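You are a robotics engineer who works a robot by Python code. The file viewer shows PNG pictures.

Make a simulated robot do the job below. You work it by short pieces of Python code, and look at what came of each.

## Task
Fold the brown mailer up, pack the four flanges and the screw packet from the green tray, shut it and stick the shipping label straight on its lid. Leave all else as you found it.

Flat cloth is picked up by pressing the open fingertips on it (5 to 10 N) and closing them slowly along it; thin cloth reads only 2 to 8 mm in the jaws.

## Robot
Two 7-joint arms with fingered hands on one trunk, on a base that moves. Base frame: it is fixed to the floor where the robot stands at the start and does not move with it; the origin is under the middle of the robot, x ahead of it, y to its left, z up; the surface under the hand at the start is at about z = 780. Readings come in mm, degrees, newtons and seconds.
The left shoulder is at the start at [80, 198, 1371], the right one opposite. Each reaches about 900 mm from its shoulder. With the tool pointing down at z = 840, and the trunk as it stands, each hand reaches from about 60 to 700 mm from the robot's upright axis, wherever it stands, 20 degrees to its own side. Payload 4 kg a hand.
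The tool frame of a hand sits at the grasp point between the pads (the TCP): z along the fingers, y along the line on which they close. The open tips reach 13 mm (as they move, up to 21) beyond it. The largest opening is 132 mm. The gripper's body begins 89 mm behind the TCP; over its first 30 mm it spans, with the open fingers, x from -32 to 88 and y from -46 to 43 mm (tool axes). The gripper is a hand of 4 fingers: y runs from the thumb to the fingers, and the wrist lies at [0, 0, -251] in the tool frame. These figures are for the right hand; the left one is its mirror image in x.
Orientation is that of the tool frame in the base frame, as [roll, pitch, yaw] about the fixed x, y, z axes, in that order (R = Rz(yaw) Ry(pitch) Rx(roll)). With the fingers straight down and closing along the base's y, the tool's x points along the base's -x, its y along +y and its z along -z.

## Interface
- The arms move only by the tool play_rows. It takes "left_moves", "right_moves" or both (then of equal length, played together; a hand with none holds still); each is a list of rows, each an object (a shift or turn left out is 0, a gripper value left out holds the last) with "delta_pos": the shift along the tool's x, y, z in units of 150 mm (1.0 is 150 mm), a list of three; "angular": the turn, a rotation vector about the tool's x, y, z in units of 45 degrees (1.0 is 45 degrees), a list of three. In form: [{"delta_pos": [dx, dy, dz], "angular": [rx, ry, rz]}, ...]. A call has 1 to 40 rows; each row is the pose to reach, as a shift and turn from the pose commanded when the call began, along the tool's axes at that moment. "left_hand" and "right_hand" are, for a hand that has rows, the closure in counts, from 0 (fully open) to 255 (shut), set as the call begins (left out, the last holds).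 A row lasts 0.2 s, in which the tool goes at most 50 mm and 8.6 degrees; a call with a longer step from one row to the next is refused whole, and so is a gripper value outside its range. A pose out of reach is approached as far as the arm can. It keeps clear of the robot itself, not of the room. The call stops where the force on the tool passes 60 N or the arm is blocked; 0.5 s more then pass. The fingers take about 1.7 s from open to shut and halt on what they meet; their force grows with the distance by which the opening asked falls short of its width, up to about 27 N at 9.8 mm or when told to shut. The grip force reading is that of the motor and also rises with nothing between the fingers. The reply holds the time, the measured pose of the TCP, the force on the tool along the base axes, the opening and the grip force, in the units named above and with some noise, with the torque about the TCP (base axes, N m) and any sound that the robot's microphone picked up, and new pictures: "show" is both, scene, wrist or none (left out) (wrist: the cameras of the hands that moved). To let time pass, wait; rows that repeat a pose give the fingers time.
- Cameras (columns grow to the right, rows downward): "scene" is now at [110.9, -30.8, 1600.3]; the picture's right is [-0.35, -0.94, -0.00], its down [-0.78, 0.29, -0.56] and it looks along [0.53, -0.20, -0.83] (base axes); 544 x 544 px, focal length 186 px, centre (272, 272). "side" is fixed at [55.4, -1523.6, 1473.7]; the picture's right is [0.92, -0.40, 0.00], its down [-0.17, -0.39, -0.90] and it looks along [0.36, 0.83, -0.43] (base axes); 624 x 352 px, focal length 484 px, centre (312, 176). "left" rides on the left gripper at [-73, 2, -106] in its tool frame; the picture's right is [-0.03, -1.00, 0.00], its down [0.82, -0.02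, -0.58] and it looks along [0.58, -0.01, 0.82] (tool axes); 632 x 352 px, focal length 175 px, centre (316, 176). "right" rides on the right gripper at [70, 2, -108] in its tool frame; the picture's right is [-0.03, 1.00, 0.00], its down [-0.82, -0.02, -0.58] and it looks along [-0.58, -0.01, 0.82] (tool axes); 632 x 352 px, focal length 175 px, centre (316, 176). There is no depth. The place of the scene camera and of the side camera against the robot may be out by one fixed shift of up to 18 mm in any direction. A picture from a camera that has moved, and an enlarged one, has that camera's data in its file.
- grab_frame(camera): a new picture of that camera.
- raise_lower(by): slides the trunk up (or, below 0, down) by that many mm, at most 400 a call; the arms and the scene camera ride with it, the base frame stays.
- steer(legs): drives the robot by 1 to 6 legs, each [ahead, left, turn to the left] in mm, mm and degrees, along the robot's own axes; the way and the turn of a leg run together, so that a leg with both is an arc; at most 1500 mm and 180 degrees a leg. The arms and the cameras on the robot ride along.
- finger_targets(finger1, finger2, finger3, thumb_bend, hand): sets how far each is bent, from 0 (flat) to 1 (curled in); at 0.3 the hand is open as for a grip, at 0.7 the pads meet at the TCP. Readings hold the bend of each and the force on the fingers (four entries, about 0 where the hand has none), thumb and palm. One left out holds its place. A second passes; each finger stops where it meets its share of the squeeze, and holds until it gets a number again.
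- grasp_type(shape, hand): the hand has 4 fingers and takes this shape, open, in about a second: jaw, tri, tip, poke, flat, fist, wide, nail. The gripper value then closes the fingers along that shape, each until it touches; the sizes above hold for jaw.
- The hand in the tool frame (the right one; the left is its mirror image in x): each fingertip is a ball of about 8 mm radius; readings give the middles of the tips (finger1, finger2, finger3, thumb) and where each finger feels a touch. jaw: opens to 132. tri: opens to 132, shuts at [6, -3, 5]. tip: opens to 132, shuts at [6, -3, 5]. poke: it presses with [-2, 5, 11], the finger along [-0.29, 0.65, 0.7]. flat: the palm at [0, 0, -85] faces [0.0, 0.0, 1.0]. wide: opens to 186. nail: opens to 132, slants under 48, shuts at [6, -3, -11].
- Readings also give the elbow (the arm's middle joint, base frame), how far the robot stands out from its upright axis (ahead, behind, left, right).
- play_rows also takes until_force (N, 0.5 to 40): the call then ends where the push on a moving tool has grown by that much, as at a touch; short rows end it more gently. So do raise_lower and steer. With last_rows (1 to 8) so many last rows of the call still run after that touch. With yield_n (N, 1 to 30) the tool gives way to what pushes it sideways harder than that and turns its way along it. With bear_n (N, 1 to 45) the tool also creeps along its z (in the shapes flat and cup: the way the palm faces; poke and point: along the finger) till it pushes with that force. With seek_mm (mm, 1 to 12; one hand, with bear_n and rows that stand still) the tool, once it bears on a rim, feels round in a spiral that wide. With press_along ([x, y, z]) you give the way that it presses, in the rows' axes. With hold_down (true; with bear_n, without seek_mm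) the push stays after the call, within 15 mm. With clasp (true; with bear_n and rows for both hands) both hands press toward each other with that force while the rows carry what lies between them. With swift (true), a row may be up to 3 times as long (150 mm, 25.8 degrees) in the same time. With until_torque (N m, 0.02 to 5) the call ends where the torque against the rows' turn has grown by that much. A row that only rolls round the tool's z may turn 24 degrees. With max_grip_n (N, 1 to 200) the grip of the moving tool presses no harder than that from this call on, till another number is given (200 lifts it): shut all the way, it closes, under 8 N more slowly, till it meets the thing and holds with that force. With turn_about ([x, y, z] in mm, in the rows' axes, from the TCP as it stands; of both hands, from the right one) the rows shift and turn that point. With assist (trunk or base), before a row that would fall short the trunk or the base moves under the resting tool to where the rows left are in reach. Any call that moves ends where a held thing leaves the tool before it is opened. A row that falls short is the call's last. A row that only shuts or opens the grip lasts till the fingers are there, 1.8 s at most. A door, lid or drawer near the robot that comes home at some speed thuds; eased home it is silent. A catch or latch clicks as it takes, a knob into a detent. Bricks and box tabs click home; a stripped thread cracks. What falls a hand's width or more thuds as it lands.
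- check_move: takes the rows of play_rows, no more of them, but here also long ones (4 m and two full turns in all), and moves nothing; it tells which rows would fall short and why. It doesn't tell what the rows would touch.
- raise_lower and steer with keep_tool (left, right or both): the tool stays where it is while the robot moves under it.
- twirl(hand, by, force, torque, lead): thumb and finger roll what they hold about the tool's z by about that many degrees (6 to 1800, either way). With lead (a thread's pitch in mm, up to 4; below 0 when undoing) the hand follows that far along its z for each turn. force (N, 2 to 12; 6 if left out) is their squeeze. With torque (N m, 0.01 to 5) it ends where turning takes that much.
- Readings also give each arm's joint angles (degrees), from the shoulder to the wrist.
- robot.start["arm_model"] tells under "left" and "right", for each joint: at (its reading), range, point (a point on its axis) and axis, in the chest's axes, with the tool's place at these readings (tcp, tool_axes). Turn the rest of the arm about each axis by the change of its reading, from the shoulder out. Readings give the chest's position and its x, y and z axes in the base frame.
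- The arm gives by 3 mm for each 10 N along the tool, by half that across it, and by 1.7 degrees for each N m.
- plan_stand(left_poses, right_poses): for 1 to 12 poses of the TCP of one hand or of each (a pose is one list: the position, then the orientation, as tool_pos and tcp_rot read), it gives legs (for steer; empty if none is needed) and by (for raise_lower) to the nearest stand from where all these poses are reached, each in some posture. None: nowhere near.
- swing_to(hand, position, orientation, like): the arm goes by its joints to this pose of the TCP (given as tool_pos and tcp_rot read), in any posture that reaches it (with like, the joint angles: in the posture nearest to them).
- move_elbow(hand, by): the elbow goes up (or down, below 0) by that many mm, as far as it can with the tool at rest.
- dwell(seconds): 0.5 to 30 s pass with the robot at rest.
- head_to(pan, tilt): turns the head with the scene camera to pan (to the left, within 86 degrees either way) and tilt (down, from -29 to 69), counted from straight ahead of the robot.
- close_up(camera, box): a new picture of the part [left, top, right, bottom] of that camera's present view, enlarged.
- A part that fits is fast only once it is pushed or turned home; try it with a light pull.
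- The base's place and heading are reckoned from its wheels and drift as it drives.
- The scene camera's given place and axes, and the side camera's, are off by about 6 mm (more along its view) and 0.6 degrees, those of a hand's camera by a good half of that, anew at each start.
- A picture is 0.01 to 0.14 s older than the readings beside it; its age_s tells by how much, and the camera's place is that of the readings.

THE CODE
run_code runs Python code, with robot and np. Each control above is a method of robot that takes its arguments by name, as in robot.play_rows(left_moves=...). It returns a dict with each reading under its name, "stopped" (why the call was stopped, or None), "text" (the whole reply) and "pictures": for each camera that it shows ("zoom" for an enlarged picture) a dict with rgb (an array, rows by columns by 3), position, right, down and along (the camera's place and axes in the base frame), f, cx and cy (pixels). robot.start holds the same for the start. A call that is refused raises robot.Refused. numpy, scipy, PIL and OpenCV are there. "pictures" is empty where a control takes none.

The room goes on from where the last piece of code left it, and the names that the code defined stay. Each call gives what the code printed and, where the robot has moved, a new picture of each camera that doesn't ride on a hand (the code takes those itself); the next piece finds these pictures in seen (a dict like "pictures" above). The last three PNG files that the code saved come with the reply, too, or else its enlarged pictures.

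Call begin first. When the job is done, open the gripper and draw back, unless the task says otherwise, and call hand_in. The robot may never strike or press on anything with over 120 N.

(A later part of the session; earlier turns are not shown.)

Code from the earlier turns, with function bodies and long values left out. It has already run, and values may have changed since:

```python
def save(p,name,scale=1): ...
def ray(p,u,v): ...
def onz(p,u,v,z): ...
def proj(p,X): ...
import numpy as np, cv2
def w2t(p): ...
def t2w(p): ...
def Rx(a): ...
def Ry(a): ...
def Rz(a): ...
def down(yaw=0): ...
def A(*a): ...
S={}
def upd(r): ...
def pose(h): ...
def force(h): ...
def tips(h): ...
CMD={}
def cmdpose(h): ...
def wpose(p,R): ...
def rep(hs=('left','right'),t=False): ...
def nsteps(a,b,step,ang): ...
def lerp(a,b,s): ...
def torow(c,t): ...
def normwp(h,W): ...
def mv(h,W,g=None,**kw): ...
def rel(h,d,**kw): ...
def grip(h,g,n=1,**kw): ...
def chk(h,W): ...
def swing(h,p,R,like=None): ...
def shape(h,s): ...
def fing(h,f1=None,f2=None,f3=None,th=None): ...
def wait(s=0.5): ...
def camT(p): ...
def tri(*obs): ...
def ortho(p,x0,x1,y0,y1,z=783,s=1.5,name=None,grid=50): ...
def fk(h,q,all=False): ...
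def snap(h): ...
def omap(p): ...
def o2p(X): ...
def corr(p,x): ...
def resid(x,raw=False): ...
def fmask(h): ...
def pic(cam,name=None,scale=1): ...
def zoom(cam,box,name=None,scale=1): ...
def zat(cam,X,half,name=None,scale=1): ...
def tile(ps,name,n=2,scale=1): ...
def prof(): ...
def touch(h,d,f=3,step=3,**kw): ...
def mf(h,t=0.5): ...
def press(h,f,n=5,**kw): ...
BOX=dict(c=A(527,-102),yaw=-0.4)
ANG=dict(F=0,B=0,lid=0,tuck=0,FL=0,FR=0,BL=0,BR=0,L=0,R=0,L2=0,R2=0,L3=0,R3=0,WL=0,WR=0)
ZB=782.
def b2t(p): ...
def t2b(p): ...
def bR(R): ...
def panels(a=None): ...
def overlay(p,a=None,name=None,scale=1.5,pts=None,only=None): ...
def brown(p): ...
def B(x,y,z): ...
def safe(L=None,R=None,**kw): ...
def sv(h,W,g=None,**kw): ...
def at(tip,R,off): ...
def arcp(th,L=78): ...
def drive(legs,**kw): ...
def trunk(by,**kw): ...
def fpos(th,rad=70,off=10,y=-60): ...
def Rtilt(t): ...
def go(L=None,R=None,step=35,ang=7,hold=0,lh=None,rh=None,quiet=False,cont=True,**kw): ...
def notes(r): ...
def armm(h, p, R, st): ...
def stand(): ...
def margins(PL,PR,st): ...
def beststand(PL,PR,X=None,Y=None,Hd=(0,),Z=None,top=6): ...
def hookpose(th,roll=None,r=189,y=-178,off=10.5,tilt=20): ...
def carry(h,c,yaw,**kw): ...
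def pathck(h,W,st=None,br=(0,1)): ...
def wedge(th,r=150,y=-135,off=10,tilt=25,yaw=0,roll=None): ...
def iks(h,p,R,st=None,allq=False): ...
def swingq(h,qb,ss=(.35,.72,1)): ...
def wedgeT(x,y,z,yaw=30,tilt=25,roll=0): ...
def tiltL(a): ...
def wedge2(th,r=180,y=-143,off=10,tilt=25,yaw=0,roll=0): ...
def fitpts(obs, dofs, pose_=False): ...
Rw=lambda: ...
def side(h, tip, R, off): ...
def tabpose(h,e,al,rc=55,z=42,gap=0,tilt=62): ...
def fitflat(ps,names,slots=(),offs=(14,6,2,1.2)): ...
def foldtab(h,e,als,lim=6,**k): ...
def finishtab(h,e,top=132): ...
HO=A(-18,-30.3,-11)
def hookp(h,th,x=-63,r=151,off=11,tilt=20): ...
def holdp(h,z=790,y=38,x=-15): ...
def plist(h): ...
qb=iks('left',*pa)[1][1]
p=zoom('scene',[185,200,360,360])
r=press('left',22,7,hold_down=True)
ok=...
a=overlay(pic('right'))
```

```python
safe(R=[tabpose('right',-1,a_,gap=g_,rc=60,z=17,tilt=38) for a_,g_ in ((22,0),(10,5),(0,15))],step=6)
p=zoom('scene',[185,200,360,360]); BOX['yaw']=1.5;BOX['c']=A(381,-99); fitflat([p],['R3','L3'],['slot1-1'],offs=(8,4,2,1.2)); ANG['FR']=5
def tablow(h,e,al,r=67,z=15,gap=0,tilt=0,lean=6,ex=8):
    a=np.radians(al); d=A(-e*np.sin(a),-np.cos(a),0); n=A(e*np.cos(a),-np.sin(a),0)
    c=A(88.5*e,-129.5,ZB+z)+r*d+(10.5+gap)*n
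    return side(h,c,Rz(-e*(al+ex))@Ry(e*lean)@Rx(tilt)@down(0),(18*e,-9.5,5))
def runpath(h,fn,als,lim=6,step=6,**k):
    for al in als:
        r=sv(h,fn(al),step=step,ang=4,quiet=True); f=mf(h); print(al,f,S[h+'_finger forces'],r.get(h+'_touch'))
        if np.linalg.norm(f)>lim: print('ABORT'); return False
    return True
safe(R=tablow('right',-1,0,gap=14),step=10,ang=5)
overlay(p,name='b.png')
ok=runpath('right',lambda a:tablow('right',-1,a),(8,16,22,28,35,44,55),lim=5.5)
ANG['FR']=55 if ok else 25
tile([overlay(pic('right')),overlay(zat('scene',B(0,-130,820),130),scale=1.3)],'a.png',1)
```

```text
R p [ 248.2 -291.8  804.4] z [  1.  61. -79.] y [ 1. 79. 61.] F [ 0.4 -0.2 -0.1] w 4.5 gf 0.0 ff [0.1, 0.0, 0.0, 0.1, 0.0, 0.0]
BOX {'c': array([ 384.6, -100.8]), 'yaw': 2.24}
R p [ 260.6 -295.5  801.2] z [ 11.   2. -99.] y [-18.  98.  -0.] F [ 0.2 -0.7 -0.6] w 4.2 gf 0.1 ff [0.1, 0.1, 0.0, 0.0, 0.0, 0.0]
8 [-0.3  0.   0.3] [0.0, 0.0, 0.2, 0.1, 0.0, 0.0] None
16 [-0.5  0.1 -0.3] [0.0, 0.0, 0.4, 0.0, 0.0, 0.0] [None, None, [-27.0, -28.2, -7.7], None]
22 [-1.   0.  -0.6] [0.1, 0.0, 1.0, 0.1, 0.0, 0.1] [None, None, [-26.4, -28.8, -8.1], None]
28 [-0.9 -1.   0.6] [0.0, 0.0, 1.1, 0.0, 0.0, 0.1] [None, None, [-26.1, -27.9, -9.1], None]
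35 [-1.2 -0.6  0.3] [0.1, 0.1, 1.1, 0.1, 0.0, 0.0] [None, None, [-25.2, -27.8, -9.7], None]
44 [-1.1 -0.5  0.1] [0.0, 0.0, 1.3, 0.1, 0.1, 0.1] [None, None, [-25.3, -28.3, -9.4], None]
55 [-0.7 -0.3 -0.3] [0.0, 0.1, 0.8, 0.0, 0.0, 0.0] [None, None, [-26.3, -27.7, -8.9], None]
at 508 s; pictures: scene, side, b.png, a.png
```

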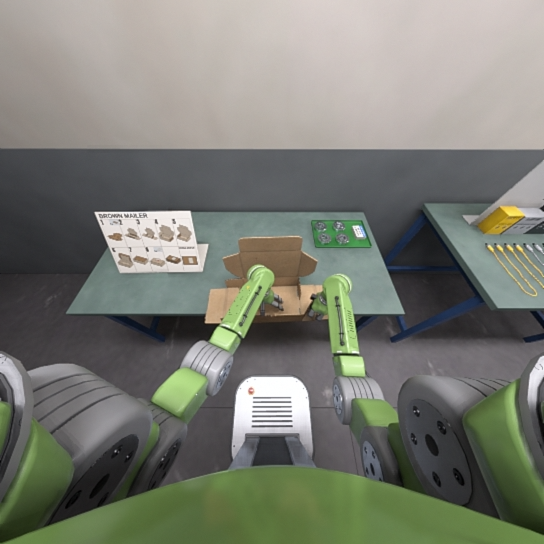

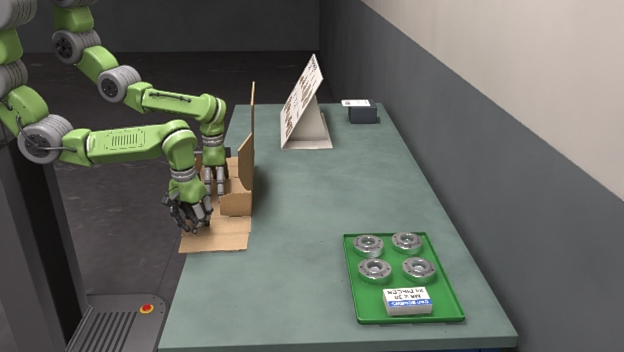

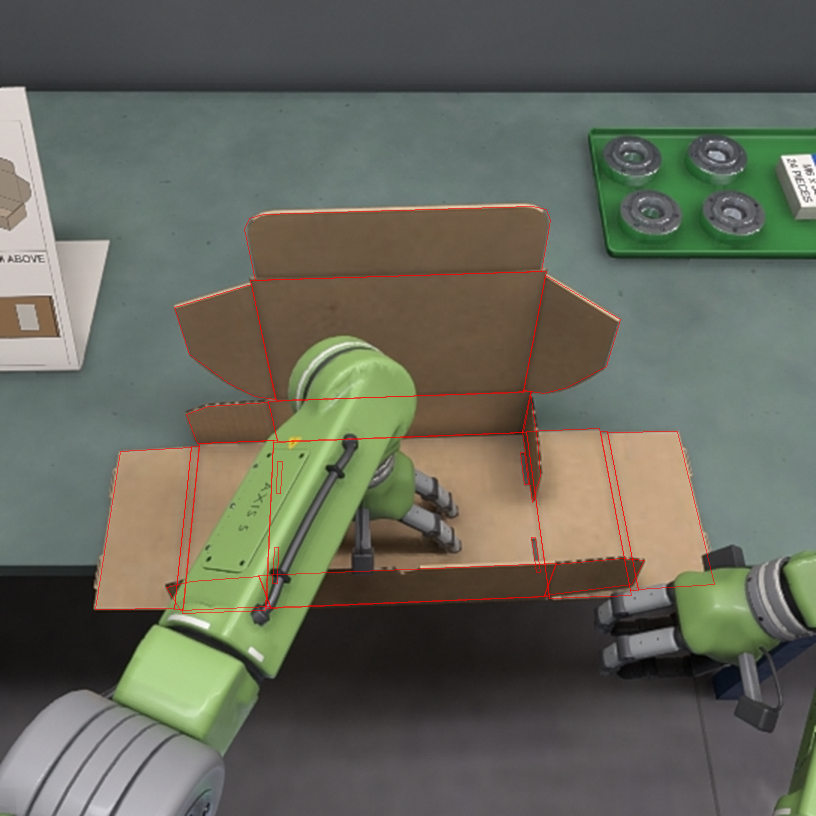

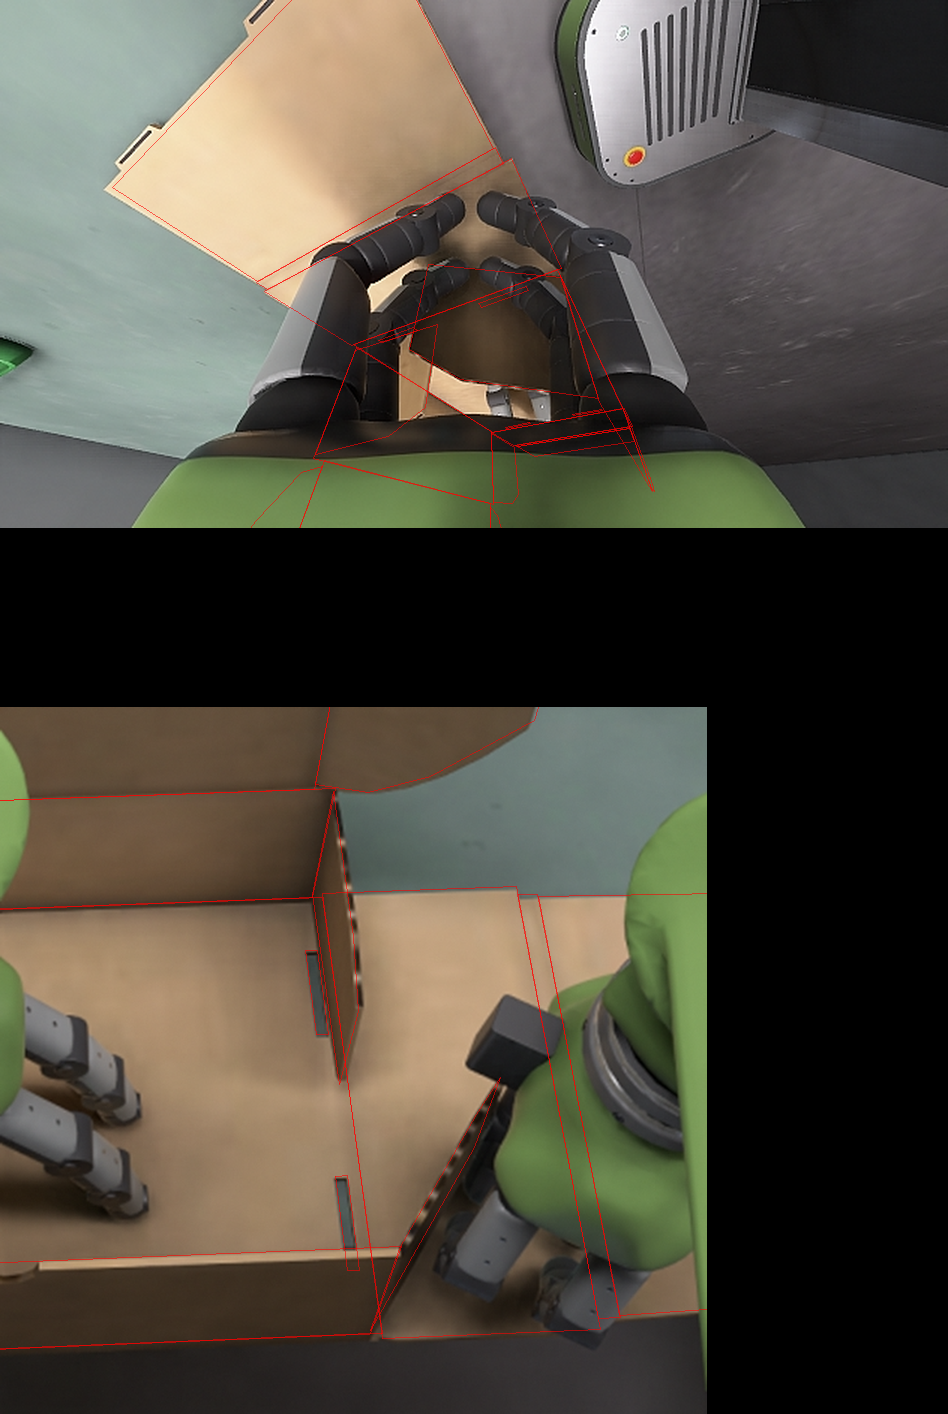

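```python
ok=runpath('right',lambda a:tabpose('right',-1,a,rc=56,z=28,tilt=52),(76,))
if ok: ok=foldtab('right',-1,(90,105,120,136),rc=55,z=36,tilt=62)
ANG['FR']=133
a=overlay(pic('right'))
safe(R=[tabpose('right',-1,al,z=36) for al in (115,100,85)]+[tabpose('right',-1,85,gap=45,z=36)],step=8); ANG['FR']=92
tile([a,overlay(zat('scene',B(0,-130,820),130),scale=1.3)],'a.png',1)
```

```text
76 [ 0.2 -0.6 -0.2] [0.1, 0.6, 0.1, 0.0, 0.0, 0.1] [None, [-23.4, 17.3, 10.2], None, None]
90 [-0.3 -0.8  0.2] [0.1, 0.5, 0.0, 0.0, 0.0, 0.1] [None, [-18.1, 13.7, 11.4], None, None]
105 [-0.2 -1.2 -0.9] [1.2, 0.0, 0.0, 0.0, 0.1, 0.1] [[22.8, 15.1, 9.8], None, None, None]
120 [ 0.2 -1.1 -0.1] [1.2, 0.0, 0.0, 0.1, 0.0, 0.0] [[23.1, 10.3, 15.5], None, None, None]
136 [ 0.9 -1.1  0.3] [1.1, 0.1, 0.1, 0.1, 0.0, 0.1] [[23.5, 8.3, 14.5], None, None, None]
R p [ 354.6 -302.2  819.7] z [ -4.  88. -47.] y [-2. 47. 88.] F [ 0.  -0.3 -0.8] w 4.2 gf 0.0 ff [0.1, 0.0, 0.0, 0.1, 0.0, 0.0]
at 523 s; pictures: scene, side, a.png
```

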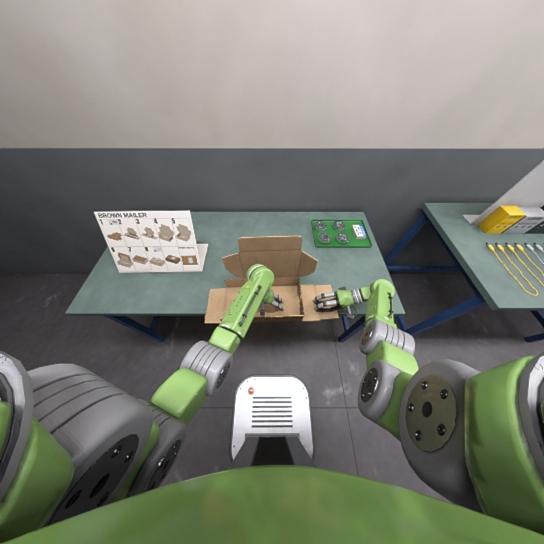

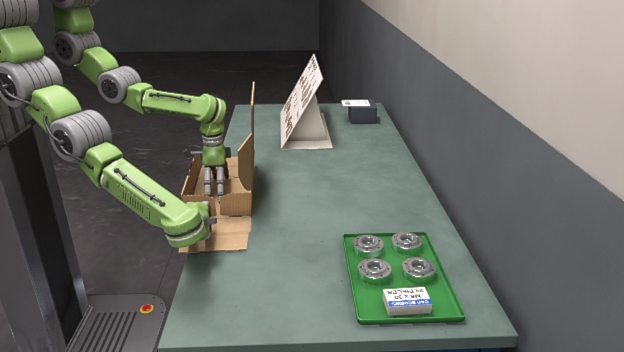

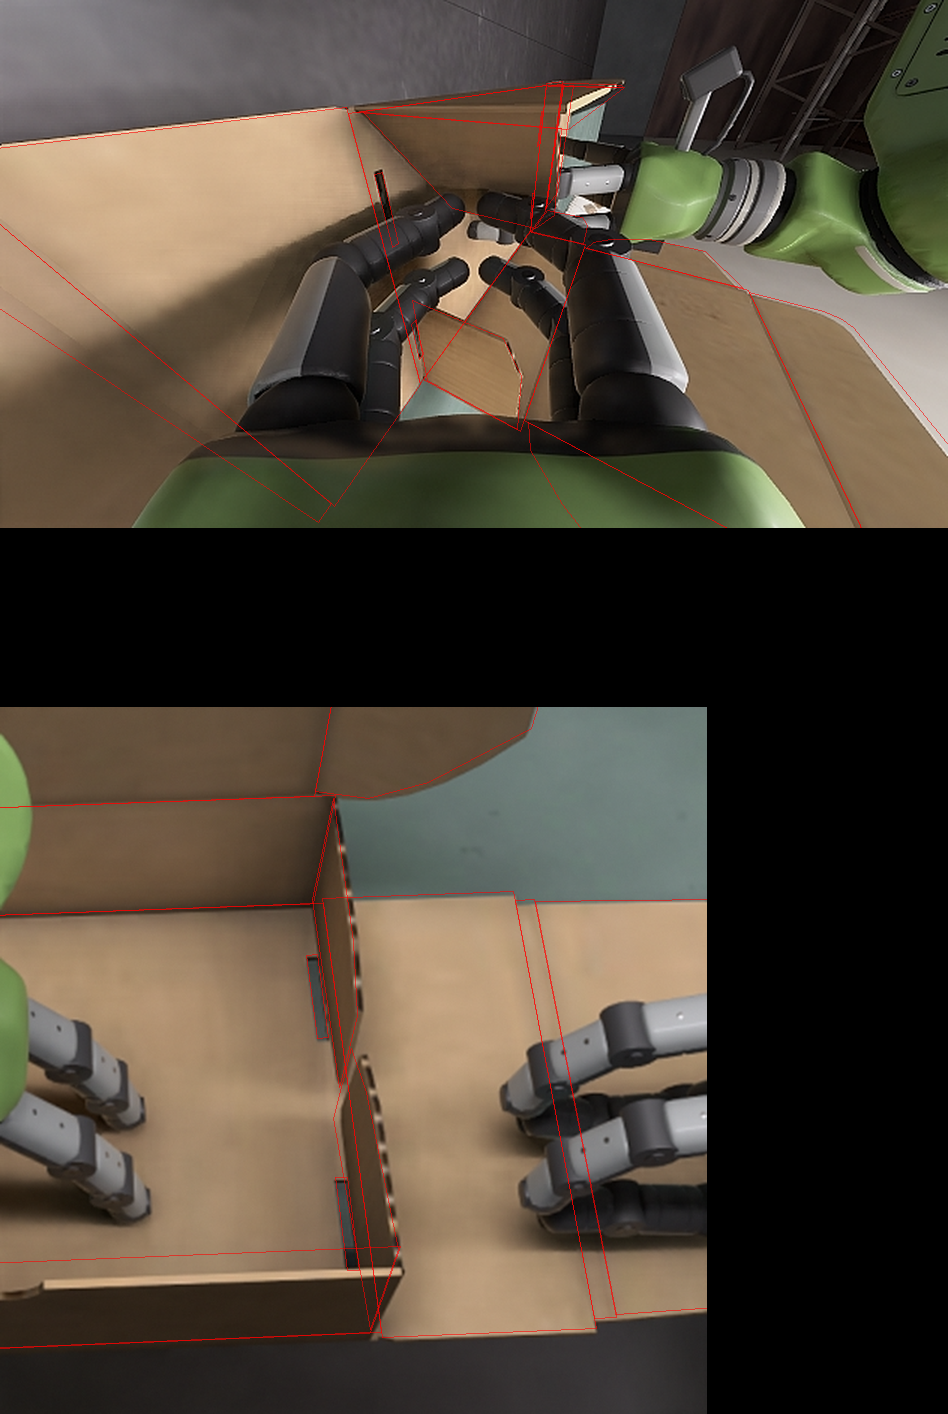

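```python
ANG.update(F=87,FR=90,BR=90)
safe(R=side('right',(-60,-345,ZB+70),Rx(25)@down(0),(0,0,5)))
press('left',10,4,hold_down=True)
p0,R_=cmdpose('left')
go(L=(p0+A(-8,0,0),Rz(-3.6)@R_),step=2,ang=.6,bear_n=10)
r=press('left',22,5,hold_down=True)
shape('right','nail'); grip('right',170,3); fing('right',f1=1,f2=1); wait(.5); print(S['right_fingertips'])
p=zoom('scene',[185,200,360,360]); BOX['yaw']=0;BOX['c']=A(377,-100); fitflat([p],['R3','L3'],offs=(8,4,2,1.2)); overlay(p,name='b.png')
ortho(p,280,480,-460,-200,z=780,s=3,grid=20,name='a.png')
```

```text
R p [ 337.4 -450.2  857.5] z [ -1.  43. -90.] y [-4. 90. 43.] F [ 0.  -1.2  0.8] w 4.2 gf 0.0 ff [0.0, 0.0, 0.0, 0.0, 0.1, 0.1]
L p [365.5 -63.9 789.6] z [   1.   -1. -100.] y [  -0. -100.    1.] F [ 3.  -0.4  9.7] w 151.9 gf 5.4 ff [3.6, 2.9, 1.4, 0.0, 2.2, 0.1]
L p [357.7 -65.  789.9] z [   0.   -1. -100.] y [  -6. -100.    1.] F [ 3.2 -0.2  9.9] w 150.8 gf 4.1 ff [3.6, 2.3, 2.1, 0.0, 1.3, 0.1]
L p [358.6 -64.1 790.1] z [   1.   -1. -100.] y [  -7. -100.    1.] F [-0.   2.  23.7] w 151.8 gf 11.0 ff [7.7, 5.2, 4.7, 0.0, 4.4, 0.1]
R p [ 338.5 -450.   857.2] z [ -1.  42. -91.] y [-4. 91. 42.] F [-0.   0.4  0.6] w 42.7 gf 0.0 ff [0.1, 0.1, 0.0, 0.0, 0.1, 0.0]
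[[18.0, 3.7, -21.8], [-18.3, 4.4, -22.5], [-18.0, -29.9, -11.2], [17.9, -29.7, -10.0]]
BOX {'c': array([ 373.9, -101.7]), 'yaw': -1.05}
at 534 s; pictures: scene, side, b.png, a.png
```

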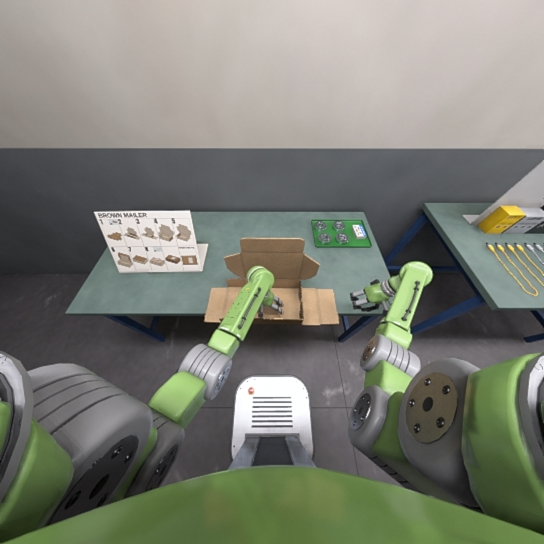

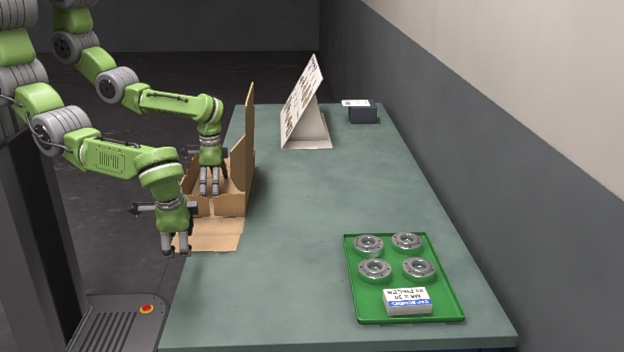

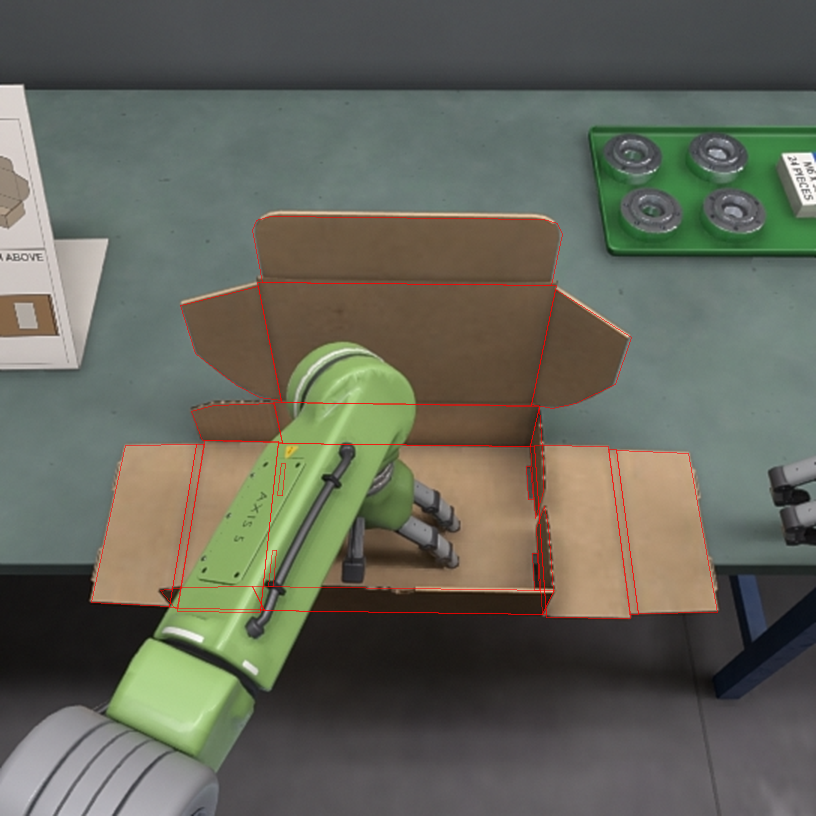

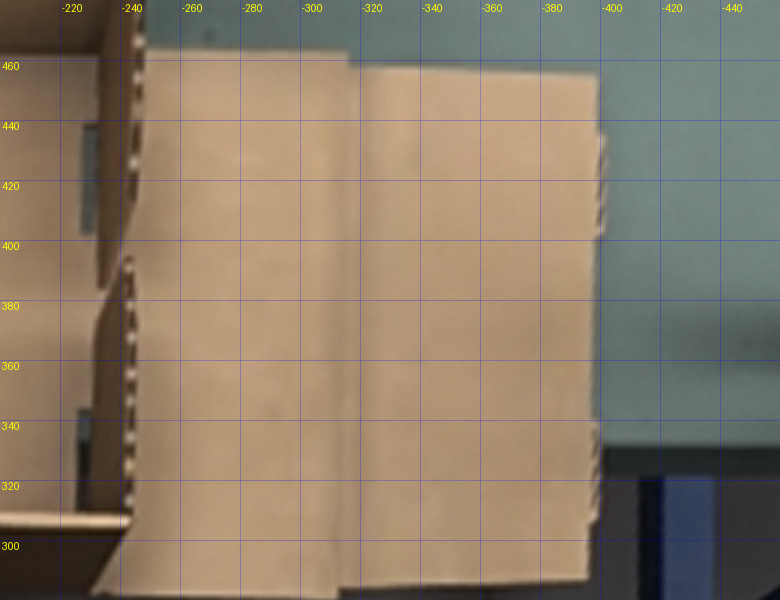

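```python
r=fing('right',f1=1,f2=1); print(r['text'].split('right_grip_width')[1][:500]); wait(1); print(S['right_fingertips'],S['right_bend'])
pic('right','a.png',1.5)
```

```text
: 15.7
right_finger_force: 0.0
right_shape: fingers
right_bend: [0.91, 0.91, 0.6, 0.4]
right_finger forces: [0.0, 0.0, 0.0, 0.1, 0.0, 0.0]
right_fingertips: [[18.3, -10.8, -34.8], [-18.4, -10.1, -33.1], [-18.0, -29.9, -11.2], [17.9, -29.7, -10.0]]
right_joint angles: [35.5, -4.8, 49.8, 49.2, 74.1, -139.4, -70.1]
right_elbow: [-46.5, -380.1, 1097.8]
trunk travel left (down, up): [-771.0, 69.0]
robot x, y, heading: [-123.3, -67.0, -20.3]
stands out: [511.0, 275.0, 285.0, 513.0]
chest position: [-1
[[17.7, -20.1, -41.5], [-17.6, -20.2, -42.2], [-18.0, -29.9, -11.2], [17.9, -29.7, -10.0]] [0.98, 0.99, 0.6, 0.4]
at 536 s; pictures: scene, side, a.png
```

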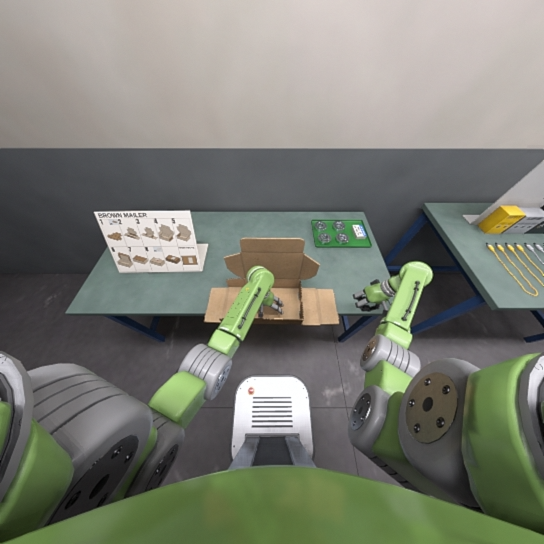

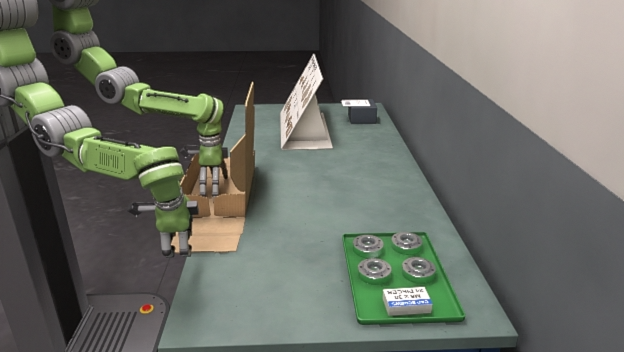

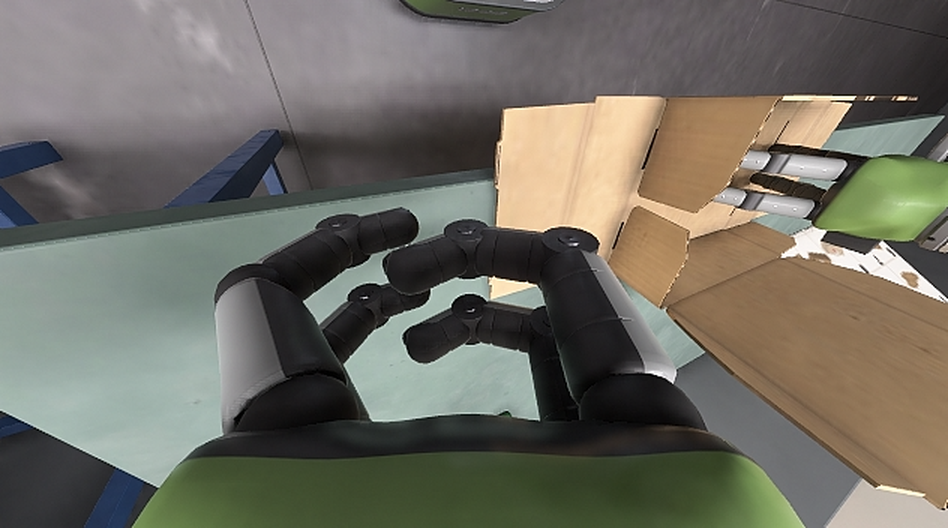

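```python
def hookp(h,th,x=-60,r=151,off=11,tilt=20):
    t=np.radians(th); return side(h,(x,-134-r*np.cos(t)-off*np.sin(t),ZB+r*np.sin(t)-off*np.cos(t)),Rx(tilt)@down(0),HO)
safe(R=[side('right',(-60,-335,ZB+50),Rx(20)@down(0),HO),hookp('right',0,r=190,off=15)],step=15)
safe(R=hookp('right',0,r=150,off=15),step=8)
a=overlay(pic('right'))
ok=runpath('right',lambda t:hookp('right',t,r=150),(5,12,20,30,40,50,60,70,80,90),lim=6,step=8)
ANG.update(R=82,R2=8,R3=8)
tile([a,overlay(pic('right'))],'a.png',1); overlay(zat('scene',B(0,-130,850),150),scale=1.5,name='b.png')
```

```text
R p [ 291.1 -391.5  765.9] z [  1.  34. -94.] y [ 2. 94. 34.] F [ 0.1  0.6 -0.1] w 19.9 gf 0.0 ff [0.0, 0.1, 0.0, 0.1, 0.0, 0.0]
R p [ 292.7 -351.5  765.8] z [  1.  34. -94.] y [ 2. 94. 34.] F [ 0.1 -0.5 -0.4] w 19.9 gf 0.0 ff [0.0, 0.0, 0.1, 0.0, 0.1, 0.0]
5 [-0.1 -0.1 -0. ] [0.1, 0.1, 0.2, 0.0, 0.1, 0.0] [None, None, [-18.3, -31.7, -19.6], None]
12 [ 0.2  0.1 -0.5] [0.1, 0.0, 0.4, 0.0, 0.0, 0.0] [None, None, [-18.1, -25.6, -16.6], None]
20 [-0.6 -0.1 -0.9] [0.1, 0.0, 0.7, 0.0, 0.0, 0.0] [None, None, [-18.0, -25.6, -14.7], None]
30 [-0.3 -0.4 -1.2] [0.0, 0.0, 1.0, 0.0, 0.0, 0.0] [None, None, [-18.8, -25.2, -13.8], None]
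40 [ 0.1 -0.5 -0.8] [0.0, 0.0, 1.0, 0.1, 0.0, 0.1] [None, None, [-17.9, -25.0, -12.3], None]
50 [-0.  -0.4 -1.2] [0.0, 0.0, 1.0, 0.0, 0.0, 0.0] [None, None, [-17.9, -25.3, -12.4], None]
60 [ 0.1 -0.9 -0.7] [0.0, 0.1, 1.0, 0.1, 0.1, 0.1] [None, None, [-18.2, -23.8, -10.6], None]
  >> STOPPED: stopped in row 4 (right hand): the arm was blocked (arm near the robot's body); the commanded pose is now the 
Traceback (most recent call last):
  File "code70", line 7, in <module>
    ok=runpath('right',lambda t:hookp('right',t,r=150),(5,12,20,30,40,50,60,70,80,90),lim=6,step=8)
  File "code66", line 10, in runpath
    r=sv(h,fn(al),step=step,ang=4,quiet=True); f=mf(h); print(al,f,S[h+'_finger forces'],r.get(h+'_touch'))
  File "code21", line 13, in sv
    def sv(h,W,g=None,**kw): return safe(L=W,lh=g,**kw) if h=='left' else safe(R=W,rh=g,**kw)
                                                                          ~~~~^^^^^^^^^^^^^^^
  File "code21", line 11, in safe
    if r['stopped'] and 'until_force' not in kw and 'held thing' not in r['stopped']: raise RuntimeError('stopped')
                                                                                      ^^^^^^^^^^^^^^^^^^^^^^^^^^^^^
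RuntimeError: stopped
at 553 s; pictures: scene, side
```

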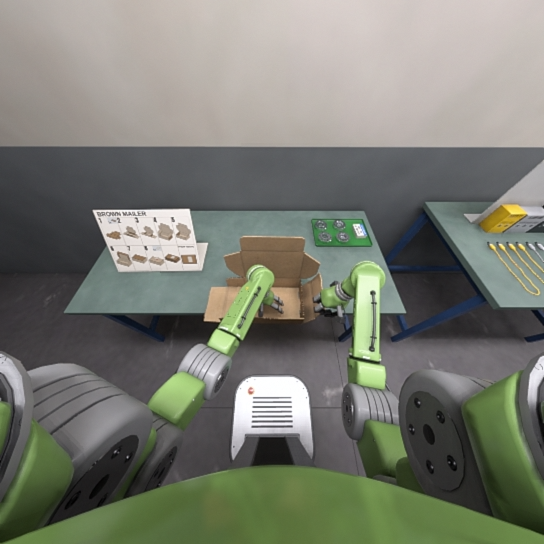

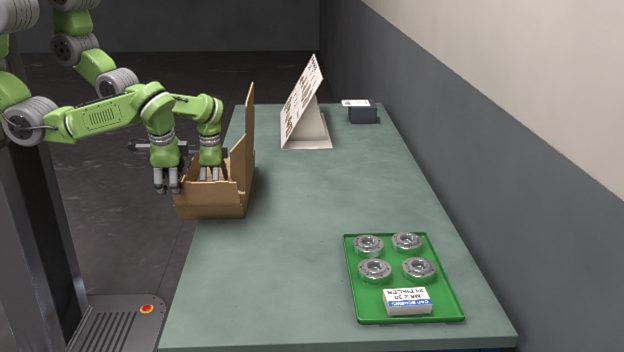

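```python
rep('right',True); print(w2t(S['right_elbow']),stand())
r=upd(robot.move_elbow(hand='right',by=30)); notes(r); print(w2t(S['right_elbow']),S['right_joint angles']); CMD.clear()
go(R=hookp('right',66,x=0,r=150),step=6); print(w2t(S['right_elbow']),S['right_joint angles'])
ANG.update(R=60,R2=6,R3=6)
overlay(pic('right'),name='a.png')
```

```text
R p [ 291.7 -270.   916.2] z [  0.  34. -94.] y [ 2. 94. 34.] F [ 0.1  0.  -0.6] w 19.6 gf 0.6 ff [0.0, 0.1, 0.8, 0.0, 0.0, 0.0]
   tips [[272.3, -303.6, 951.0], [308.6, -305.3, 950.0], [308.3, -302.9, 915.5], [273.1, -300.9, 915.7]] q [10.3, -40.2, 71.0, 76.2, 75.2, -140.7, -37.9]
[  -7.  -301.1 1099.1] [ -93.8 -103.4    0.1 1352. ]
  >> right hand out of reach, approached as far as the arm can: row 1
[  -7.  -301.1 1099.1] [10.3, -40.2, 71.0, 76.1, 75.2, -140.7, -37.9]
R p [ 355.2 -274.2  913.8] z [  1.  34. -94.] y [ 2. 94. 34.] F [-0.4 -0.4 -0.1] w 20.1 gf 0.0 ff [0.0, 0.0, 0.0, 0.0, 0.4, 0.1]
[  53.7 -314.5 1097.8] [9.3, -25.2, 67.3, 64.3, 73.5, -138.3, -39.2]
at 556 s; pictures: scene, side, a.png
```

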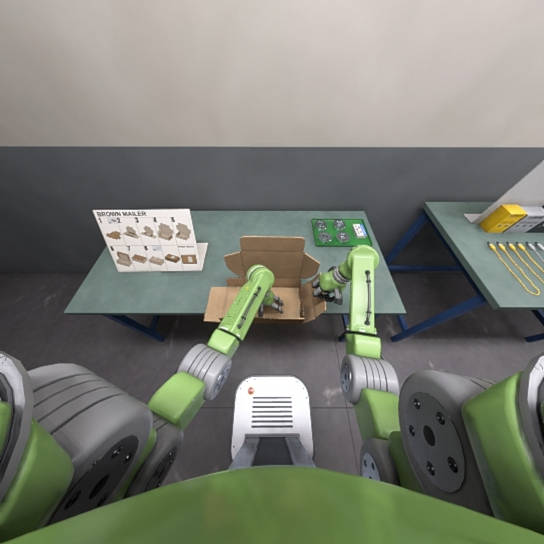

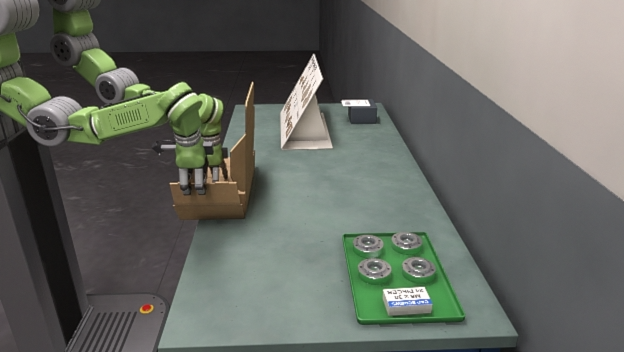

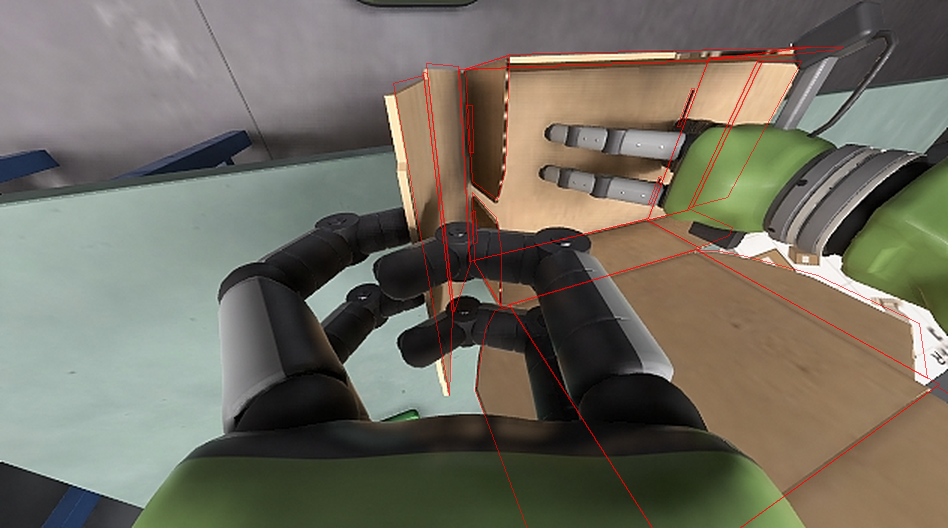

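```python
go(R=[hookp('right',t,x=0,r=150) for t in (55,45,35,25)],step=8); print(S['right_finger forces'])
go(R=hookp('right',22,x=0,r=195),step=10)
shape('right','jaw')
def wingp(h,be,r=122,w=42,up=0,tilt=15):
    a=np.radians(ANG['B']); l=np.radians(ANG['B']+ANG['lid'])
    O=A(89+78*np.cos(a),-122,ZB+78*np.sin(a)); Q=Ry(90-np.degrees(l))
    Rw_=Q@Rz(-be); return side(h,O+Rw_@A(1.5,-w,r)+Rw_@Rx(tilt)@A(0,0,up),Rw_@Rx(tilt)@down(90),(0,0,5))
pathck('right',[wingp('right',25,up=60),wingp('right',25),wingp('right',-32)],br=(1,))
ANG.update(R=28,R2=0,R3=0)
safe(R=[side('right',(20,-330,ZB+170),Rx(20)@down(30),(0,0,5)),side('right',(40,-270,ZB+240),Rx(15)@down(65),(0,0,5)),wingp('right',25,up=55)],rh=150)
overlay(pic('right'),name='a.png',scale=2)
```

```text
R p [ 350.4 -344.7  836.1] z [  1.  34. -94.] y [ 1. 94. 34.] F [-0.   0.3 -0.6] w 20.0 gf 0.1 ff [0.2, 0.1, 0.1, 0.0, 0.0, 0.1]
[0.2, 0.1, 0.1, 0.0, 0.0, 0.1]
R p [ 350.2 -388.2  845.7] z [  1.  34. -94.] y [ 1. 94. 34.] F [-0.7  0.1 -1. ] w 20.0 gf 0.1 ff [0.0, 0.0, 0.0, 0.1, 0.1, 0.0]
[ 449. -279. 1046.]    7 [   5   -5   84   37   75 -148  -92]
[ 452. -265.  987.]   14 [   3   -8   80   35   63 -132 -104]
[ 493. -262.  985.]   12 [   2   26   57   15   67 -140 -156]
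R p [ 447.8 -279.8 1040.8] z [  6.  23. -97.] y [-90.  43.   5.] F [-0.   0.1  0. ] w 53.8 gf 0.1 ff [0.0, 0.1, 0.1, 0.1, 0.0, 0.0]
at 566 s; pictures: scene, side, a.png
```

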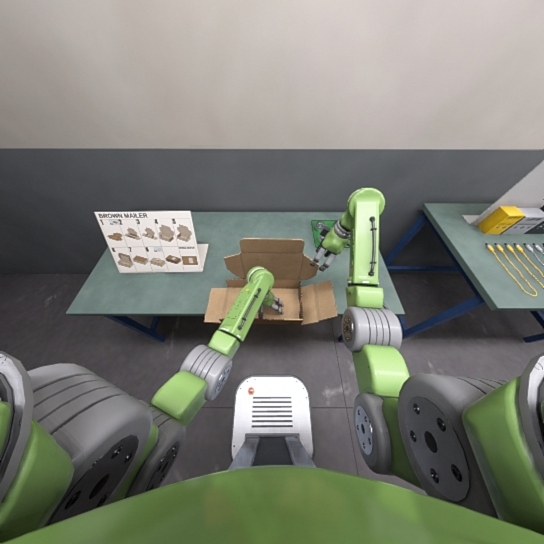

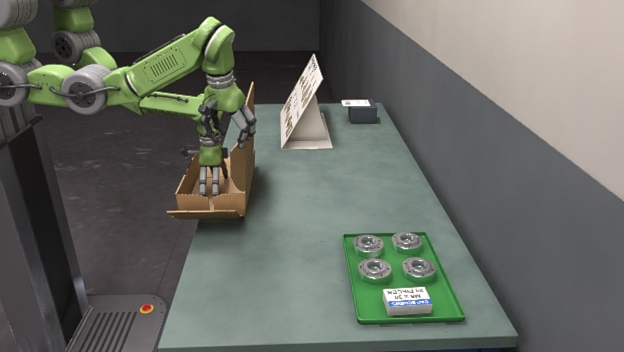

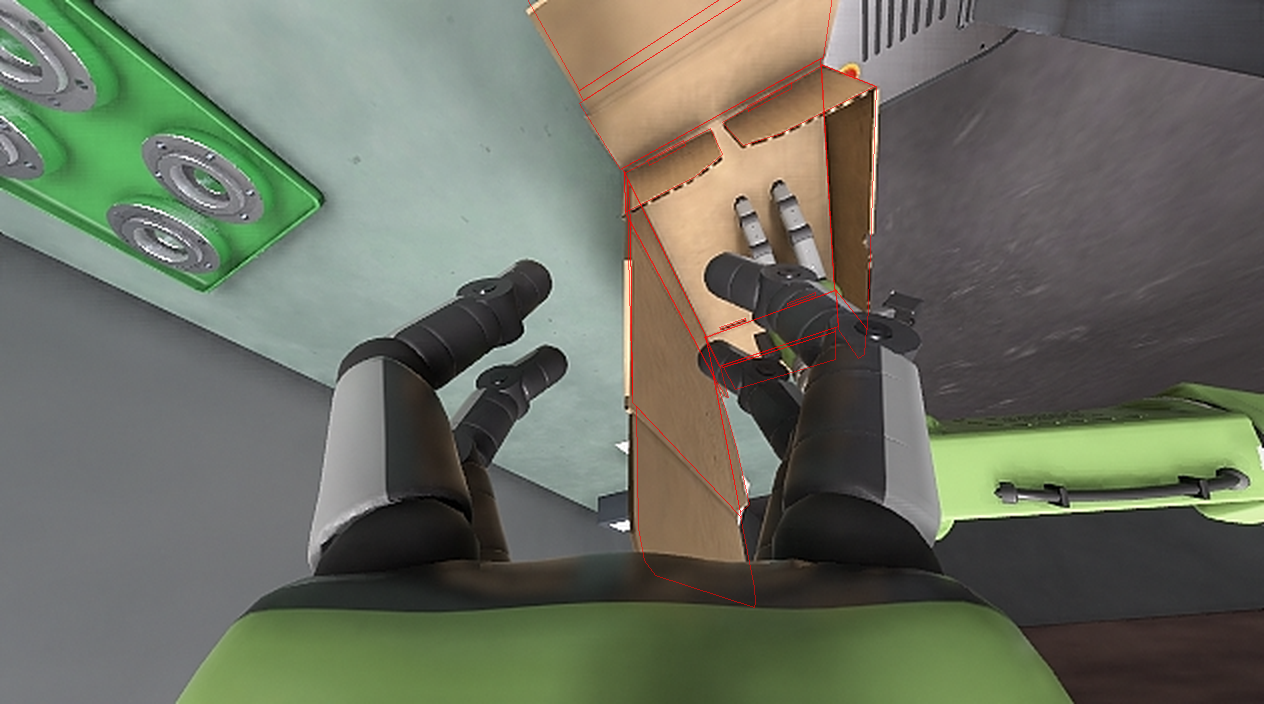

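```python
safe(R=wingp('right',25),step=12,quiet=True)
grip('right',255,3,max_grip_n=14)
for be in (10,-5,-18,-30):
    safe(R=wingp('right',be),step=6,ang=4,quiet=True); print(be,mf('right'),S['right_wrist_torque'],S['right_finger forces'],S['right_joint angles'][6])
    if np.linalg.norm(S['right_wrist_torque'])>0.6: break
a=overlay(pic('right'),dict(WR=be))
safe(R=wingp('right',-5),step=6,ang=4,quiet=True); print(S['right_wrist_torque'])
grip('right',150,3)
ANG['WR']=0
tile([a,overlay(pic('right'))],'a.png',1)
```

```text
R p [ 454.1 -262.4  986.7] z [  6.  23. -97.] y [-90.  44.   5.] F [-0.2 -2.  -2.3] w 0.3 gf 14.2 ff [12.9, 11.5, 12.4, 0.0, 13.2, 0.0]
10 [-0.2  3.8  0. ] [-0.05, 0.03, -0.05] [13.4, 11.6, 12.1, 0.0, 12.5, 0.1] -107.7
-5 [-0.4  2.3 -0.4] [-0.06, 0.04, -0.05] [13.7, 11.2, 12.5, 0.0, 12.3, 0.1] -119.6
-18 [-0.5  0.7  0. ] [-0.05, -0.01, -0.09] [13.8, 10.9, 12.4, 0.0, 12.3, 0.0] -130.0
-30 [-1.   0.2 -0. ] [-0.03, -0.03, -0.13] [14.3, 10.7, 12.7, 0.0, 11.9, 0.1] -140.3
[0.0, -0.02, -0.02]
R p [ 474.7 -270.2  986.4] z [ -7.  26. -96.] y [-100.   -7.    5.] F [-0.9  0.5 -0.4] w 54.3 gf 0.0 ff [0.1, 0.0, 0.0, 0.0, 0.0, 0.0]
at 582 s; pictures: scene, side, a.png
```

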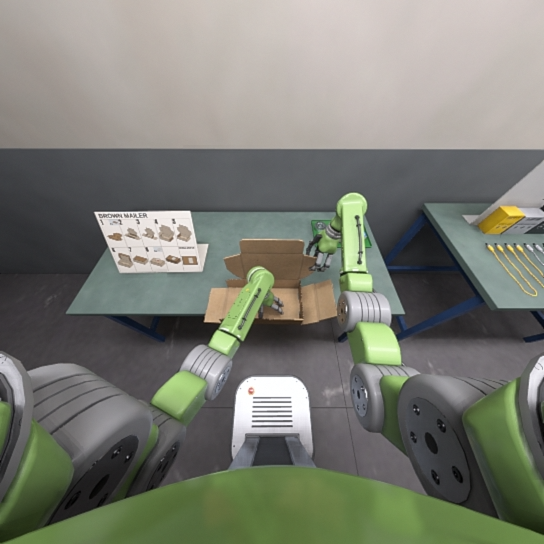

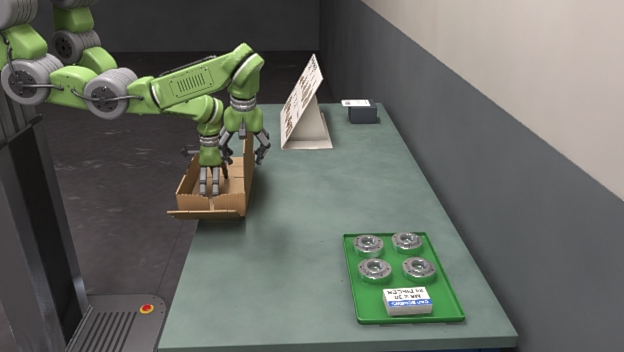

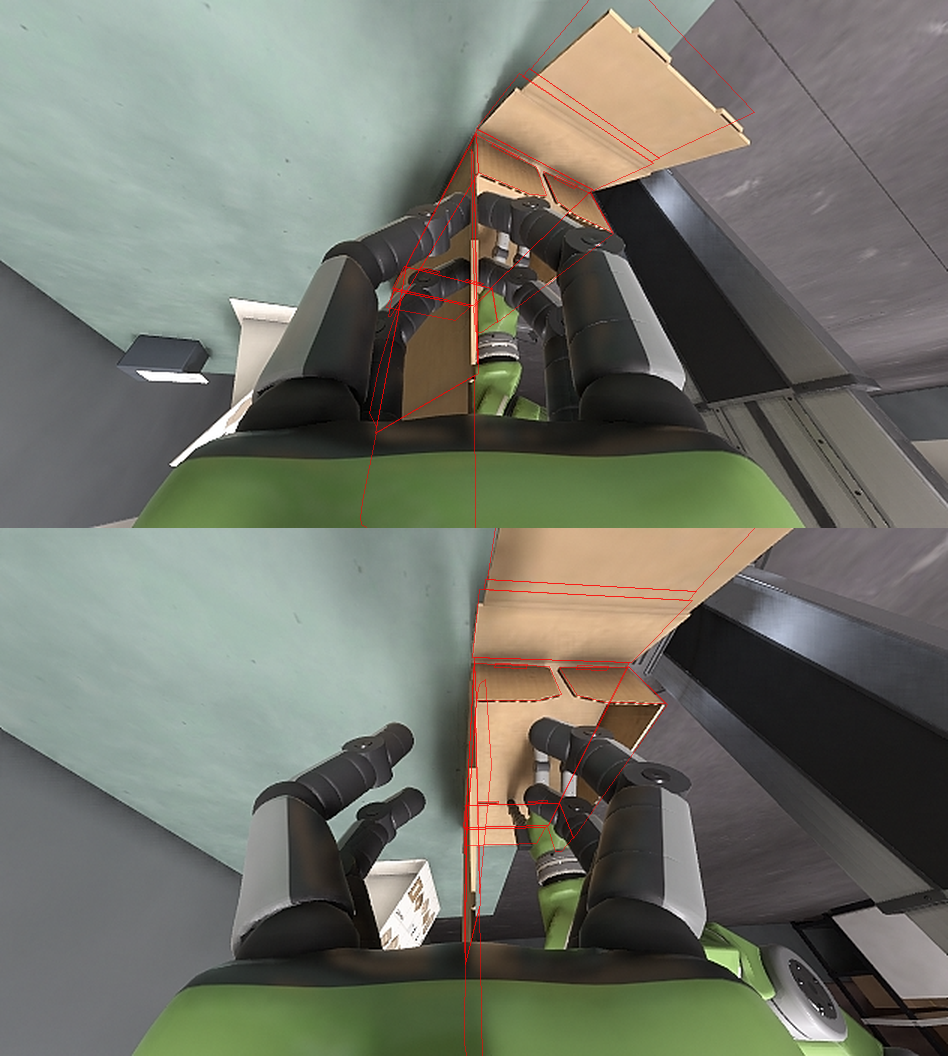

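```python
ANG.update(WR=-4,R=37)
ty=lambda g:74-0.2625*g
def jawp(h,y,z,g,tilt,x=0): return side(h,(x,y,ZB+z),Rx(tilt)@down(0),(0,ty(g),5))
def ph1(h,th,r=145,off=11,g=0,tilt=15):
    t=np.radians(th); return jawp(h,-134-r*np.cos(t)-off*np.sin(t),r*np.sin(t)-off*np.cos(t),g,tilt)
def ph2(h,ph,g,r=60,off=11,tilt=12):
    t=np.radians(ph); return jawp(h,-131+r*np.sin(t)-off*np.cos(t),81+r*np.cos(t)+off*np.sin(t),g,tilt)
safe(R=[wingp('right',-5,up=55),side('right',(60,-290,ZB+250),Rx(15)@down(90),(0,0,5)),side('right',(10,-350,ZB+190),Rx(15)@down(40),(0,0,5)),jawp('right',-295,150,0,15),jawp('right',-290,84,0,15)],rh=0)
ok=runpath('right',lambda t:ph1('right',t),(38,48,58,68,78,88,96),lim=6,step=8)
ANG.update(R=88,R2=8,R3=8)
overlay(pic('right'),name='a.png',scale=2); overlay(zat('side',B(0,-130,850),130),scale=1.5,name='b.png')
```

```text
R p [ 368.8 -465.1  852.1] z [  1.  26. -96.] y [ 1. 96. 26.] F [-1.1 -0.3 -0.3] w 131.1 gf 0.0 ff [0.0, 0.0, 0.0, 0.0, 0.0, 0.0]
38 [-0.3 -0.6  0.2] [0.4, 0.0, 0.1, 0.0, 0.1, 0.0] [[17.9, 78.3, -14.2], None, None, None]
48 [-0.4 -0.  -0.4] [0.1, 0.2, 0.0, 0.0, 0.1, 0.1] None
58 [ 0.2 -0.9 -0.4] [0.0, 0.5, 0.0, 0.0, 0.1, 0.0] [None, [-17.7, 79.4, -10.5], None, None]
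68 [ 0.2 -0.3 -0.3] [0.0, 0.8, 0.0, 0.0, 0.0, 0.1] [None, [-19.2, 81.2, 5.2], None, None]
78 [ 0.2 -1.1 -0.3] [0.0, 0.8, 0.0, 0.0, 0.1, 0.0] [None, [-17.7, 82.8, 5.8], None, None]
88 [-0.4 -0.4 -0. ] [0.0, 0.6, 0.0, 0.1, 0.0, 0.1] [None, [-18.8, 81.2, 11.1], None, None]
96 [-0.3 -0.7  0.1] [0.0, 0.7, 0.1, 0.0, 0.0, 0.1] [None, [-19.0, 81.6, 10.7], None, None]
at 598 s; pictures: scene, side, a.png, b.png
```

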